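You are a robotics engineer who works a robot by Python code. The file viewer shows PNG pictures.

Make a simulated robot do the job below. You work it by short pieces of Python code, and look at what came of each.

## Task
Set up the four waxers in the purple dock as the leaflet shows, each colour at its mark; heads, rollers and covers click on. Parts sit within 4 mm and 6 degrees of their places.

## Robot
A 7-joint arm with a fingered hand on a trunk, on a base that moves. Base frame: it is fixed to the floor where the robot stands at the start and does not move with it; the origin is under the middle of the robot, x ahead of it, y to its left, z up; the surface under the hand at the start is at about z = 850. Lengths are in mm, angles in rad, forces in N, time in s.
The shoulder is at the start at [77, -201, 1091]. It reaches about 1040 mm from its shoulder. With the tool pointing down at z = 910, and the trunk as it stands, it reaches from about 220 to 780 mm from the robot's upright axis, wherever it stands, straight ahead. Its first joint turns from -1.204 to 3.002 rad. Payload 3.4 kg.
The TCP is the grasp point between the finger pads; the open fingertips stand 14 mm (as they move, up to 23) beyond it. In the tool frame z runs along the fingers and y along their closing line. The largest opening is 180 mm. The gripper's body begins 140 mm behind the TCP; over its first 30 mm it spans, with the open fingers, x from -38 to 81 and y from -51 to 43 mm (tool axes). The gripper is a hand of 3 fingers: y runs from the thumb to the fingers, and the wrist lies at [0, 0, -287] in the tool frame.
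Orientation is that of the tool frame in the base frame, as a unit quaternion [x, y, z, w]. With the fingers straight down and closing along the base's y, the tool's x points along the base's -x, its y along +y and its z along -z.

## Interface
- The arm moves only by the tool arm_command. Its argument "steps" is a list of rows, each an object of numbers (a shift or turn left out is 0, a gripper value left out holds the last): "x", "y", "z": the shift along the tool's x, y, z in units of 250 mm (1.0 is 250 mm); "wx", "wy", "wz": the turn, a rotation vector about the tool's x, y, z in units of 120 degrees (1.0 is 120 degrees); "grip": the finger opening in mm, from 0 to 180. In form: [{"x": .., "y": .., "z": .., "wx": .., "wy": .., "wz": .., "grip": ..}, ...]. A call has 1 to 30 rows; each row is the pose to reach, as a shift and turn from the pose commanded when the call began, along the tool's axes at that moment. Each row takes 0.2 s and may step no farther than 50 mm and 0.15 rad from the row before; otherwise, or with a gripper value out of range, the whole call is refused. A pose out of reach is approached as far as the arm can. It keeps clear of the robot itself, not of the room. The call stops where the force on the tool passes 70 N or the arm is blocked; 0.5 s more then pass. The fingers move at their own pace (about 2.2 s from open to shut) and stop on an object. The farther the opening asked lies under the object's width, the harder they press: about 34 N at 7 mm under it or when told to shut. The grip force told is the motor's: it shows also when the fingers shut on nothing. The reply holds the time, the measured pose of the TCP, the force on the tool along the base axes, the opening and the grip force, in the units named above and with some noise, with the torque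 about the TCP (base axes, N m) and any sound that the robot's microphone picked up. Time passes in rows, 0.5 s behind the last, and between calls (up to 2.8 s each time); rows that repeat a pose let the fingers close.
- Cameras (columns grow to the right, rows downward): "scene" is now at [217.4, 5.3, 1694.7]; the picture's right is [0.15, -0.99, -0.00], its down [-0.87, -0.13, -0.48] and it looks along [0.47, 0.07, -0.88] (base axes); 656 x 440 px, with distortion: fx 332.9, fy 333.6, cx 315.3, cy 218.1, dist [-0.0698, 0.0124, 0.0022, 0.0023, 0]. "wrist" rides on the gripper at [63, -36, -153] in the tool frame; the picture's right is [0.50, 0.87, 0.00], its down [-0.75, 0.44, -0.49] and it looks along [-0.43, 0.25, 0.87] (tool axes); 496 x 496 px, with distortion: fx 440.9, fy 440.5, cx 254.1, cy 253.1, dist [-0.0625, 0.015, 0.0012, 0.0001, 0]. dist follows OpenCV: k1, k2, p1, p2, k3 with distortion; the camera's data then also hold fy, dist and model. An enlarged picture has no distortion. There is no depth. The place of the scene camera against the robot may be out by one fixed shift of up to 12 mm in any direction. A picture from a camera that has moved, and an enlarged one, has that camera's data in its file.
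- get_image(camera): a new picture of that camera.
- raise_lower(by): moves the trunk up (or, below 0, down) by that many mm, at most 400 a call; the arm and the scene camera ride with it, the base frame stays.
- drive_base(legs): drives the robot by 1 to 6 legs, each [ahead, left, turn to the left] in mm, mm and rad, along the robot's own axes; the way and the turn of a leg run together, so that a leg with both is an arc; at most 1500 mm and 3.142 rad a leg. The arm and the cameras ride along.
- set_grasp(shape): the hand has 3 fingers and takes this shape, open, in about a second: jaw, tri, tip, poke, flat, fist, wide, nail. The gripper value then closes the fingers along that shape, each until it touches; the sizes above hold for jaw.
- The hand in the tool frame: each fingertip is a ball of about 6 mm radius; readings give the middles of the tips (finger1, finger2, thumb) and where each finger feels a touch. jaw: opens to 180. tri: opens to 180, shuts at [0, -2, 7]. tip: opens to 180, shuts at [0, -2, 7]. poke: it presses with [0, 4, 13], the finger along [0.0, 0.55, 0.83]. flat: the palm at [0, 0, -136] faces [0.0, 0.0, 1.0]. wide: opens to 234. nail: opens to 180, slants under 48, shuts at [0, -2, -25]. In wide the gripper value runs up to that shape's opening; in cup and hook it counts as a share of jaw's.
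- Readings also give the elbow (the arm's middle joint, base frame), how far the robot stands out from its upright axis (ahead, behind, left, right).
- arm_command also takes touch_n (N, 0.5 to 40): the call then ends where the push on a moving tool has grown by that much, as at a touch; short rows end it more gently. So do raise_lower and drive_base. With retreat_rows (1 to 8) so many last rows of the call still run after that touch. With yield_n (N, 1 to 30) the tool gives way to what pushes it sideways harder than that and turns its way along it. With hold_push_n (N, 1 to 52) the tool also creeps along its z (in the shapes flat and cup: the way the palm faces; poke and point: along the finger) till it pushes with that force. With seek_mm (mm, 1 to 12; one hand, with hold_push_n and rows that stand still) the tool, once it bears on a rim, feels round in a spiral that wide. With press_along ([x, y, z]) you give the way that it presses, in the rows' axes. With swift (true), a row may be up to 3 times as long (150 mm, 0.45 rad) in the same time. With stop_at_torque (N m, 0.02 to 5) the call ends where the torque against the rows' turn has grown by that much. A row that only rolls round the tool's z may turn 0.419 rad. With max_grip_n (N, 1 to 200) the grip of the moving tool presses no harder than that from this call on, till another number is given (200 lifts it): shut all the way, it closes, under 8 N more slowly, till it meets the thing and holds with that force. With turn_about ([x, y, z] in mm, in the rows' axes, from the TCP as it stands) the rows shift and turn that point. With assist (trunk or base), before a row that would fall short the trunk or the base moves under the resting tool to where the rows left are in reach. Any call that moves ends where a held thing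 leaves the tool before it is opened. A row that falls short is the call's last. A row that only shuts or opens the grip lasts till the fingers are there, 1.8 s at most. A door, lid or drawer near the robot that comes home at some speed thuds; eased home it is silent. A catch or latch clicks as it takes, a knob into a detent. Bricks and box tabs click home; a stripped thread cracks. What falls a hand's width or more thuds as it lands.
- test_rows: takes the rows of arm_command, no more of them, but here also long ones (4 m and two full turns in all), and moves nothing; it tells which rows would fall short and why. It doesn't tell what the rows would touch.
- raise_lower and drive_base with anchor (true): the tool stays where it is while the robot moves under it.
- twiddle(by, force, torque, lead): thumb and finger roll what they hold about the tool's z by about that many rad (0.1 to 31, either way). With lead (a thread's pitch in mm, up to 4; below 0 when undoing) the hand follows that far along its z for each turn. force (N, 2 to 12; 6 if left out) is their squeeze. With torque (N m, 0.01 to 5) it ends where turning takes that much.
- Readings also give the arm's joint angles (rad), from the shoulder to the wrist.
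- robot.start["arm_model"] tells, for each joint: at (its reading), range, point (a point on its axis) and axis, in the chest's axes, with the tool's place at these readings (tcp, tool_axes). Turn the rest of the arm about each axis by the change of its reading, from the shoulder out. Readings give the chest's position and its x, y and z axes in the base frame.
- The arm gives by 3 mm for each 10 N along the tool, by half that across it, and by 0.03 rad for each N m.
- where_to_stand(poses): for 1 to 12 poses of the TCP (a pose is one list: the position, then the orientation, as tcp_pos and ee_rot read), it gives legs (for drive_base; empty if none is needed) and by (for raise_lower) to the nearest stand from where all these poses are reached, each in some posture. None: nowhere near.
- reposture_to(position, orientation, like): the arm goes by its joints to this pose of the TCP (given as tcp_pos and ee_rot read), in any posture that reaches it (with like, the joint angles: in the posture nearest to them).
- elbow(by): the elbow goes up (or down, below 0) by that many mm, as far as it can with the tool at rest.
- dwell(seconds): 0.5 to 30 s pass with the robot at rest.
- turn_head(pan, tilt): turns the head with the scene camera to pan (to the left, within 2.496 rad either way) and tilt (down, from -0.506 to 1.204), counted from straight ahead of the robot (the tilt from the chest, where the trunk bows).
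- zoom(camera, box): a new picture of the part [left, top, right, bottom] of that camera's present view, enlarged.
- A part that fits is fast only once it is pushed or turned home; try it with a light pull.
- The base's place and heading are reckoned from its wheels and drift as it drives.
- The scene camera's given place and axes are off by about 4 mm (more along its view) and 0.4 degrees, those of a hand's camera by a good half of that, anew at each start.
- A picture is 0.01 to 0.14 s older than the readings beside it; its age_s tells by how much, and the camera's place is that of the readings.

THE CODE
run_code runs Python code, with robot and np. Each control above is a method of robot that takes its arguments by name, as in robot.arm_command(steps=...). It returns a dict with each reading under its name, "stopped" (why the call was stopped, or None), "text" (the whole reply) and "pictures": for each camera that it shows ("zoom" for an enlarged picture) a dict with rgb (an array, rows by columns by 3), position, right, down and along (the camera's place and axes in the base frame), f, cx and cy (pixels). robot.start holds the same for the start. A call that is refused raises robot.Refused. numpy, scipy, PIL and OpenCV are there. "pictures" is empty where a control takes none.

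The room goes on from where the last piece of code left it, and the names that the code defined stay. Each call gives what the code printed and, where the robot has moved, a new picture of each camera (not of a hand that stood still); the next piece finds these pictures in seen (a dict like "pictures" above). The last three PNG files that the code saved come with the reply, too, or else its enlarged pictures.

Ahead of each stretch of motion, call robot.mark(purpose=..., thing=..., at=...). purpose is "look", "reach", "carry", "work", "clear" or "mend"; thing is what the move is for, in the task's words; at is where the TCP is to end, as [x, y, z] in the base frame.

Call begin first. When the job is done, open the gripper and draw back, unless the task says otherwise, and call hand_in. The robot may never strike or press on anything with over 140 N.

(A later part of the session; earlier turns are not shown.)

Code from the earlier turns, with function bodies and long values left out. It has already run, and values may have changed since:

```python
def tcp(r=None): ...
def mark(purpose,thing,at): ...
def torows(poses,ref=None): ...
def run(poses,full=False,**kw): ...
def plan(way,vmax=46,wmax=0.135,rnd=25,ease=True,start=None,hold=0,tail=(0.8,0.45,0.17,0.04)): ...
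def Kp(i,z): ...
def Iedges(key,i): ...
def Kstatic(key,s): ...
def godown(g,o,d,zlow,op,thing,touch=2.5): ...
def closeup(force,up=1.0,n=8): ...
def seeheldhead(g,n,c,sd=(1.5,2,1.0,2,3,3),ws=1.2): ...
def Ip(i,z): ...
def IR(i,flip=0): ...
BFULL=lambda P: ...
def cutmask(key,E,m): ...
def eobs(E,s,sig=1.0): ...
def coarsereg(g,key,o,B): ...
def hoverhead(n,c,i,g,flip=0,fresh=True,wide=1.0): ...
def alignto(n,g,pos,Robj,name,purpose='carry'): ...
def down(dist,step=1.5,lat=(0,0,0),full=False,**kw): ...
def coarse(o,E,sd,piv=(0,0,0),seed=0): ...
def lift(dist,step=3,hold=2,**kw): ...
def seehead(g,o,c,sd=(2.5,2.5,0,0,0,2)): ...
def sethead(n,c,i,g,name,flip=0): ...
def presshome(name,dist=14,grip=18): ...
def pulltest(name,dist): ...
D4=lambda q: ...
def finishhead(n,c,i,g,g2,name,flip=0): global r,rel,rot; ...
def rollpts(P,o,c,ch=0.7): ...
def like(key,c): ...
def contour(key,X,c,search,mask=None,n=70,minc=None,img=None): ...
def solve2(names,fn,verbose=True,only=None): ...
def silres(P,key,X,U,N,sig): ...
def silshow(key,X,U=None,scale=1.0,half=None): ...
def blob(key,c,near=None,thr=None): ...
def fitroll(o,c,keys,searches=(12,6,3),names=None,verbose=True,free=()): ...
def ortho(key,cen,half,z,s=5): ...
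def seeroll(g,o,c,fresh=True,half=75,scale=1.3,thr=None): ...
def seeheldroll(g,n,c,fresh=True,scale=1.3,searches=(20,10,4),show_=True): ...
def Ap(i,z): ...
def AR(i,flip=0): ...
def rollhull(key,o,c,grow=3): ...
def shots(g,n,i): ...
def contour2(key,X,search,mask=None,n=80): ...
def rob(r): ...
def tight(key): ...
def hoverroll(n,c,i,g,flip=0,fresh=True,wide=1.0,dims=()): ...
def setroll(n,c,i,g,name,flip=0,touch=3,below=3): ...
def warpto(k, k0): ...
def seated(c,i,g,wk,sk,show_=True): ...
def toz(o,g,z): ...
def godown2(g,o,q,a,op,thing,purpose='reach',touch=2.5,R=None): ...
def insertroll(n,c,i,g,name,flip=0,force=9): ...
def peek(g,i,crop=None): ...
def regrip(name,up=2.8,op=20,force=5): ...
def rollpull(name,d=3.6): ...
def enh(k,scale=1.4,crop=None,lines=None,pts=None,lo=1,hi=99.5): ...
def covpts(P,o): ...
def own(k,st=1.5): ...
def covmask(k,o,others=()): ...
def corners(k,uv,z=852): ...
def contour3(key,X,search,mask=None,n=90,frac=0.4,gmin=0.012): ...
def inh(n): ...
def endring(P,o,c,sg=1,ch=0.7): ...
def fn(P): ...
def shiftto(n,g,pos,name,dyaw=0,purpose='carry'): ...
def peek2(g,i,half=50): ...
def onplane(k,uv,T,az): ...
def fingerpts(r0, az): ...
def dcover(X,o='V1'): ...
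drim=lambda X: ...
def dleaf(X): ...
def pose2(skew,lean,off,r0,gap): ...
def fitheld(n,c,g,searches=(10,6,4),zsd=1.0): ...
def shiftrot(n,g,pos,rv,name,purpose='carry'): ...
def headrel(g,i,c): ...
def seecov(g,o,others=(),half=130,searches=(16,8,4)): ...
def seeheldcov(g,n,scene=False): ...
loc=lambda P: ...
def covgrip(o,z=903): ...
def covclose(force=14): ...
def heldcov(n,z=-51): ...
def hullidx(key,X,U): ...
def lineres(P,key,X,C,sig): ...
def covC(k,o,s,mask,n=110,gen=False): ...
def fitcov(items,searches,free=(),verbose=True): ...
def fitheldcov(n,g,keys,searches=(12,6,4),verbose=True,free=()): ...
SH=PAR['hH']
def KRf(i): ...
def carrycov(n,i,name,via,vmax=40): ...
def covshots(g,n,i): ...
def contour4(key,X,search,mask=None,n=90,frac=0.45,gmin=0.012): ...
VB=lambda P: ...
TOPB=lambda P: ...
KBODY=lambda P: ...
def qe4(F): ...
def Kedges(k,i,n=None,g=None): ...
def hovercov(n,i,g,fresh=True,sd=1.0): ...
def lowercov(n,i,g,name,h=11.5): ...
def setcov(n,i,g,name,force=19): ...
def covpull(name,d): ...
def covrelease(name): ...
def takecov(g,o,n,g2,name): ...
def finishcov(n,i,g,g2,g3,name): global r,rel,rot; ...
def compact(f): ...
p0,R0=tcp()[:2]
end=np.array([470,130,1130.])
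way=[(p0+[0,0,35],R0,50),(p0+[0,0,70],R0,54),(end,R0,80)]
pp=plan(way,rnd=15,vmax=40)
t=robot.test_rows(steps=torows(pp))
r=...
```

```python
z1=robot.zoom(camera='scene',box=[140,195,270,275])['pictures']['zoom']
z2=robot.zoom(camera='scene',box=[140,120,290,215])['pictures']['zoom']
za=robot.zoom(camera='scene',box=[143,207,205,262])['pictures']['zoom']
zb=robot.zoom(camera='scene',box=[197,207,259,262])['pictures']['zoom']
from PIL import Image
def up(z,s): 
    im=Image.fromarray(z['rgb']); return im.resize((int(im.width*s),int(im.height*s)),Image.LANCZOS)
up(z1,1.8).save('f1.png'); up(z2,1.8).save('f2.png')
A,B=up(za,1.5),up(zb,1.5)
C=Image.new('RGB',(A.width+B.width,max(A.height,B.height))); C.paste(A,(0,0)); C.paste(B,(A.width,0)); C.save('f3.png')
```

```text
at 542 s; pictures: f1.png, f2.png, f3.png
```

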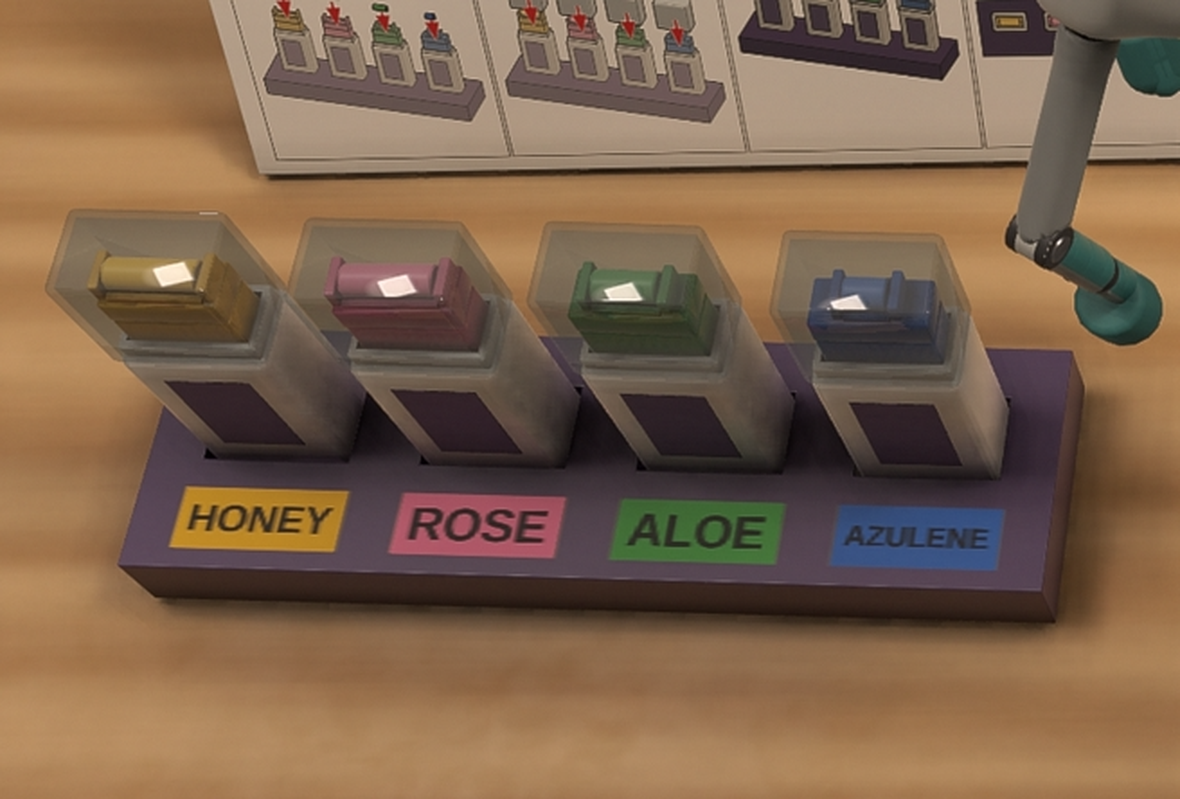

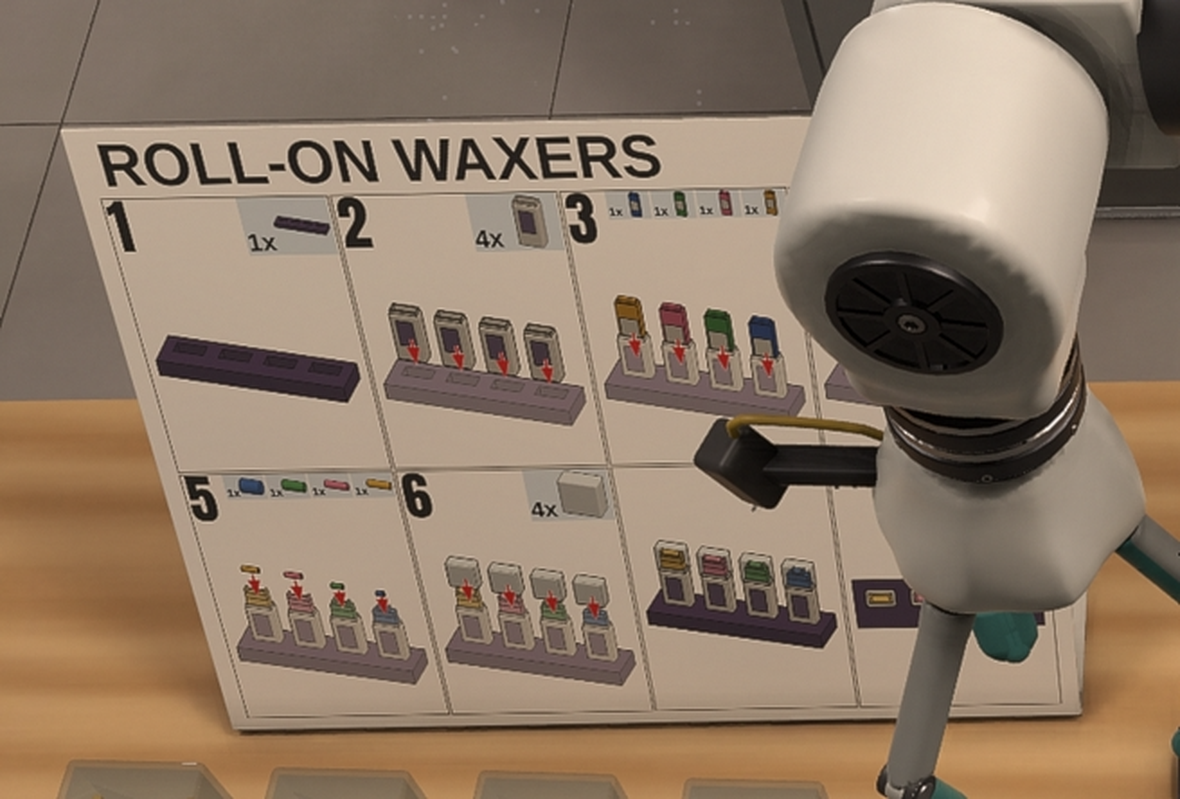

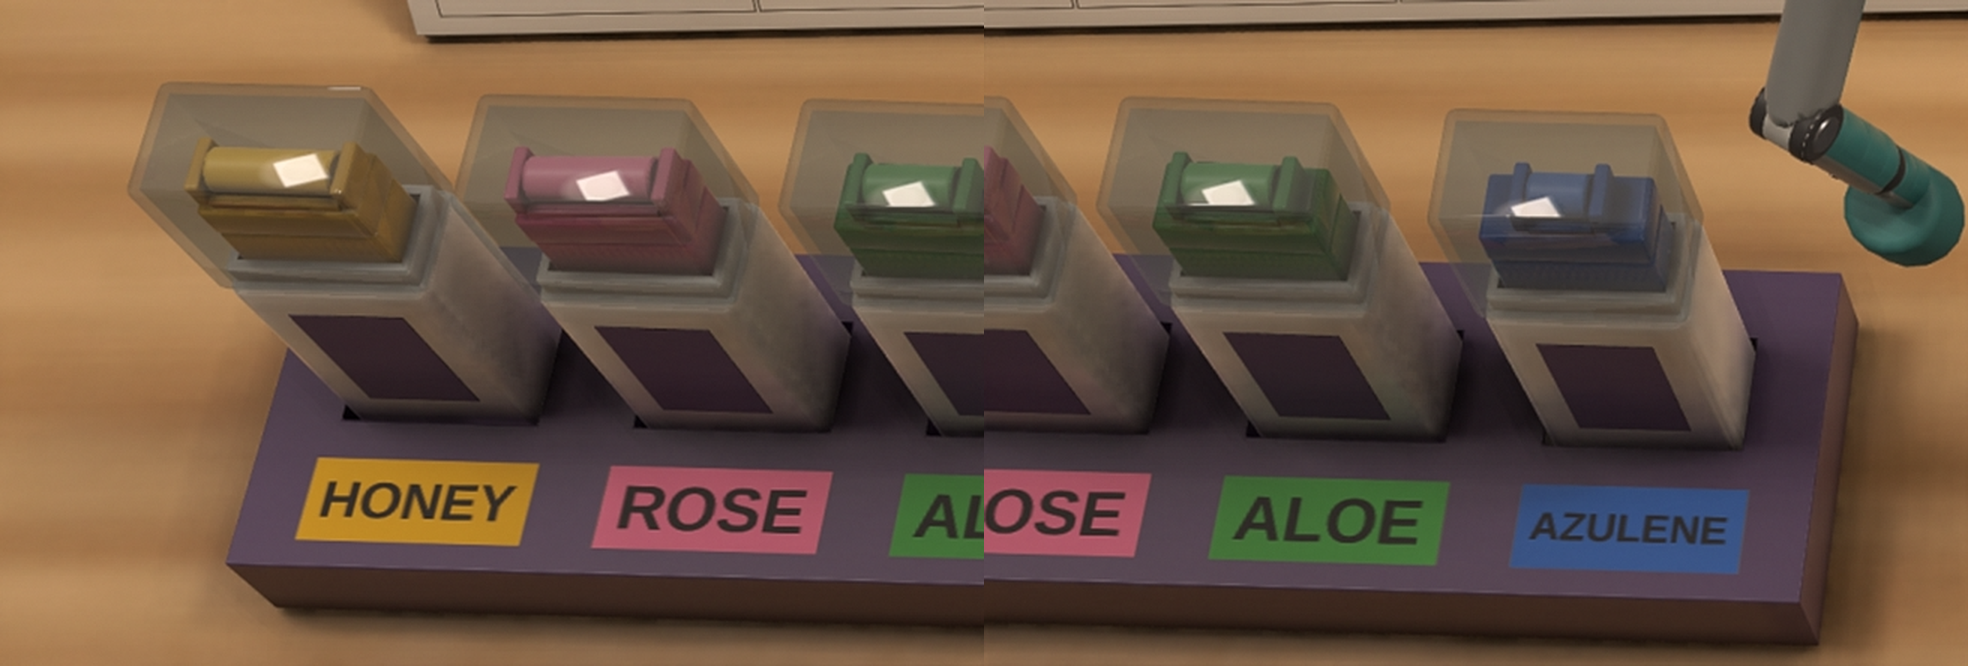

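```python
import cv2
from scipy.spatial import ConvexHull
from scipy.optimize import minimize
z=robot.zoom(camera='scene',box=[143,200,263,268])['pictures']['zoom']
def pj(X):
    d=X-np.array(z['position']); w=d@np.array(z['along'])
    return np.c_[z['cx']+z['f']*(d@np.array(z['right']))/w, z['cy']+z['f']*(d@np.array(z['down']))/w]
def box(i,sh):
    a=np.radians(182.5); u=np.array([np.cos(a),np.sin(a),0]); v=np.array([-np.sin(a),np.cos(a),0])
    c=np.array(Kp(i,SH))+sh
    return np.array([c+u*sx*17.2+v*sy*28.6+[0,0,h] for sx in(-1,1) for sy in(-1,1) for h in(0,57.1)])
g=cv2.GaussianBlur(z['rgb'].astype(np.float32),(0,0),0.9)
G=np.sqrt((cv2.Sobel(g,cv2.CV_32F,1,0)**2+cv2.Sobel(g,cv2.CV_32F,0,1)**2).sum(2)); G=np.minimum(G,60)
from scipy.ndimage import map_coordinates
def hull(i,sh):
    P=pj(box(i,sh)); return P[ConvexHull(P).vertices]
def sc(i,sh):
    H=hull(i,sh); S=np.vstack([np.linspace(a,b,30)[4:-4] for a,b in zip(H,np.roll(H,-1,0))])
    return map_coordinates(G,[S[:,1],S[:,0]],order=1).mean()
for i in range(4):
    best=max((sc(i,np.array([dx,dy,0])),dx,dy) for dx in np.arange(-7,7.1,.25) for dy in np.arange(-7,7.1,.25))
    print(i,np.round(Kp(i,SH),1),np.round(best,2))
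best=max((sum(sc(i,np.array([dx,dy,0])) for i in range(4)),dx,dy) for dx in np.arange(-7,7.1,.5) for dy in np.arange(-7,7.1,.5))
print('common',best)
S=2.4
im=cv2.resize(z['rgb'],None,fx=S,fy=S,interpolation=cv2.INTER_CUBIC)
for i in range(4):
    H=(hull(i,np.array([best[1],best[2],0]))+.5)*S-.5
    cv2.polylines(im,[np.round(H*16).astype(np.int32)],True,(0,255,255),1,cv2.LINE_AA,4)
Image.fromarray(im).save('f1.png')
```

```text
0 [470.3 531.  968.1] [39.57  6.25 -5.25]
1 [473.7 446.2 968. ] [42.12  0.25 -7.  ]
2 [477.4 359.5 967.9] [42.26  5.75 -3.5 ]
3 [481.8 273.6 968. ] [41.39 -0.75 -4.75]
common (np.float32(152.50293), np.float64(1.0), np.float64(-6.5))
at 542 s; pictures: f1.png
```

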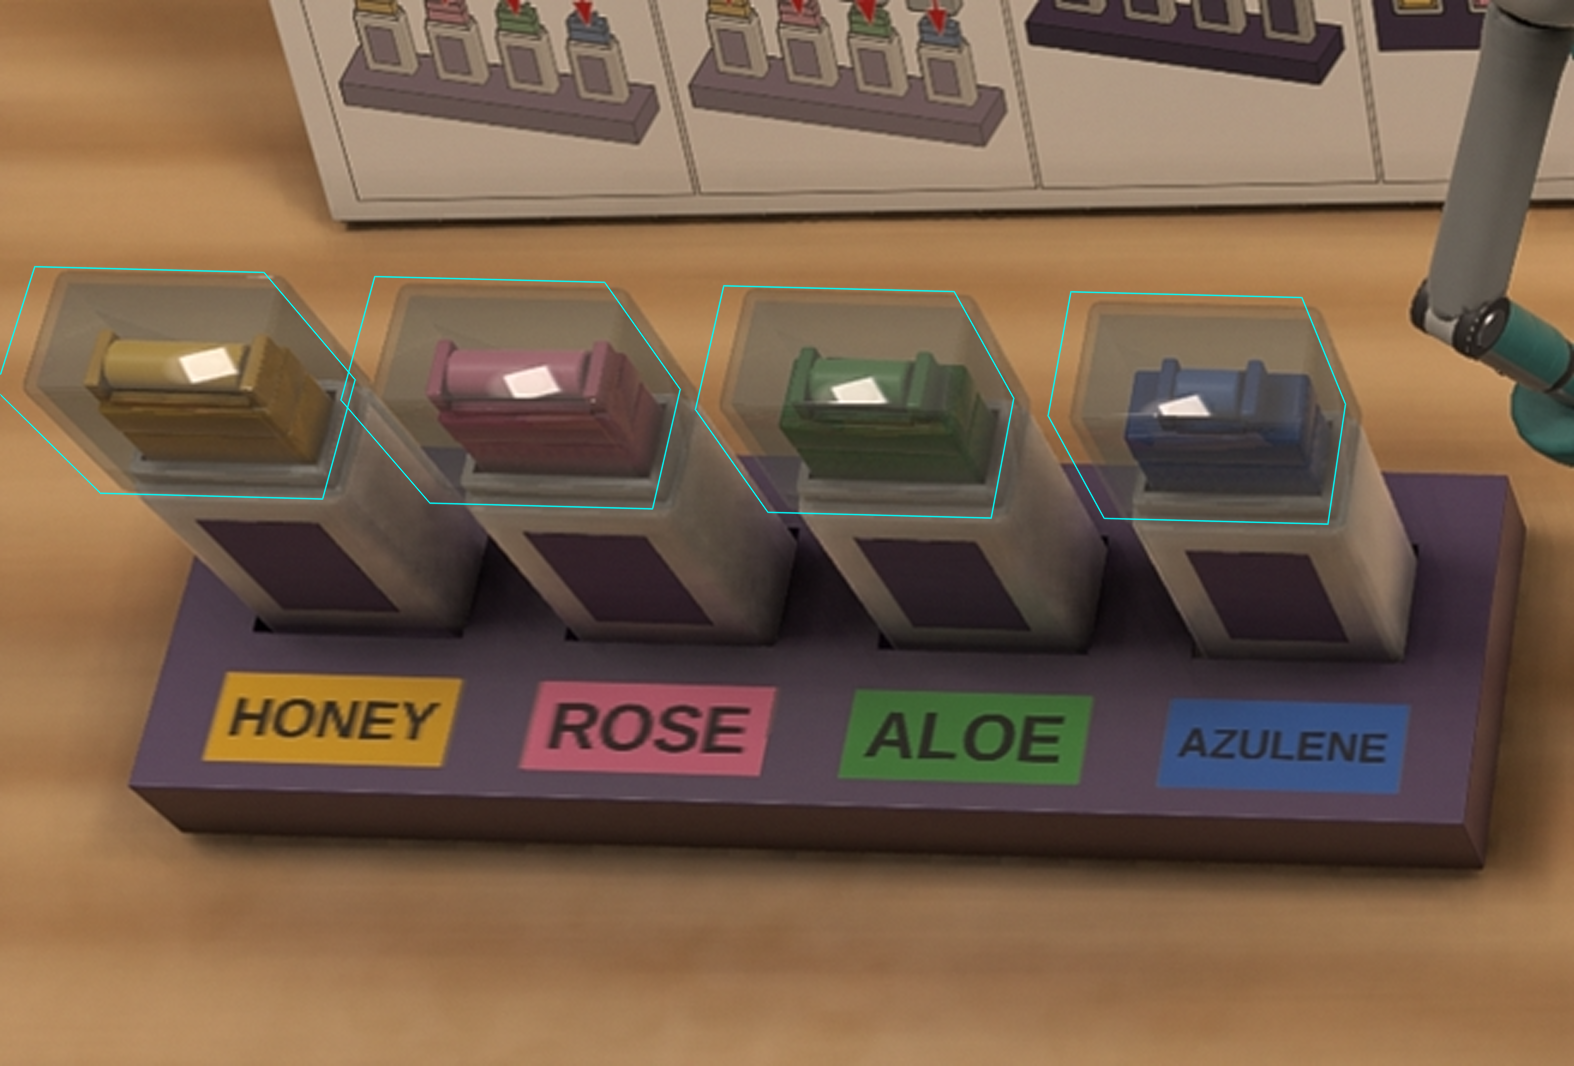

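```python
best=max((sum(sc(i,np.array([dx,dy,0])) for i in range(4)),dx,dy) for dx in np.arange(-8,6.1,.5) for dy in np.arange(-18,-5,.5))
print('common',best)
for i in range(4):
    b=max((sc(i,np.array([best[1]+dx,best[2]+dy,0])),dx,dy) for dx in np.arange(-3,3.1,.25) for dy in np.arange(-3,3.1,.25))
    print(i,np.round(b,2))
im=cv2.resize(z['rgb'],None,fx=S,fy=S,interpolation=cv2.INTER_CUBIC)
for i in range(4):
    H=(hull(i,np.array([best[1],best[2],0]))+.5)*S-.5
    cv2.polylines(im,[np.round(H*16).astype(np.int32)],True,(0,255,255),1,cv2.LINE_AA,4)
Image.fromarray(im).save('f1.png')
```

```text
common (np.float32(182.68436), np.float64(-0.5), np.float64(-12.0))
0 [52.1   1.75  0.  ]
1 [46.49 -0.25 -0.75]
2 [47.51  1.75  0.5 ]
3 [54.54  0.    0.25]
at 542 s; pictures: f1.png
```

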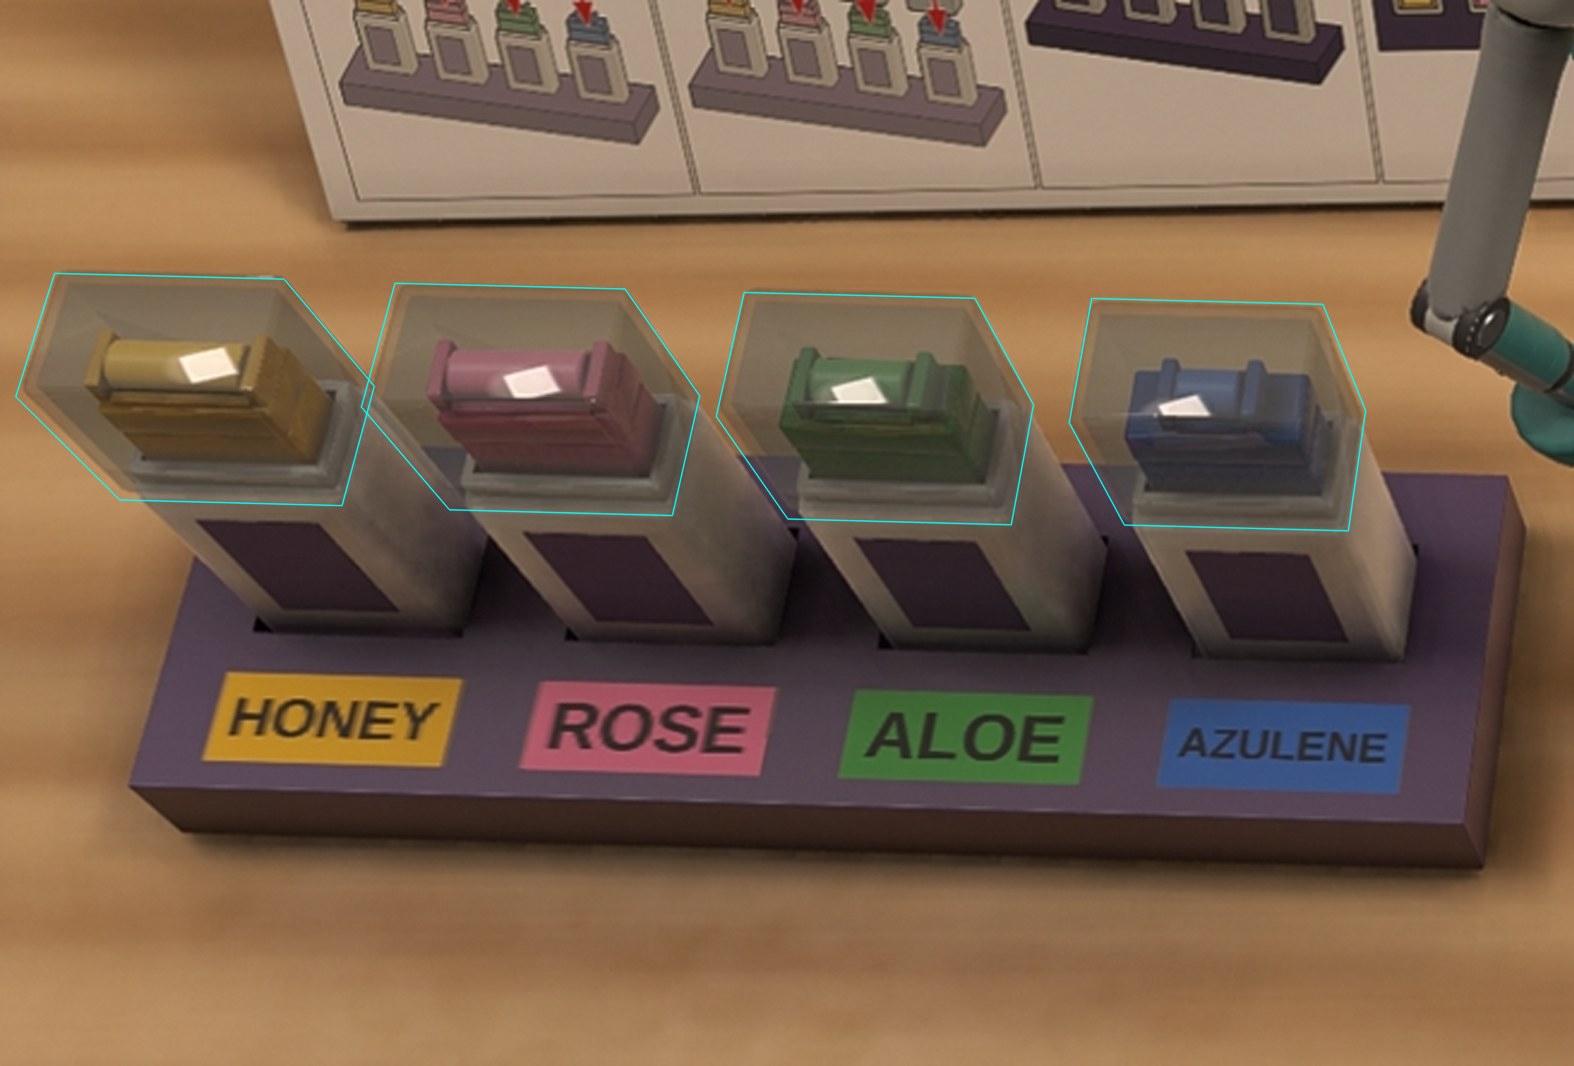

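Request:
hand_in()

```text
Handed in.
```

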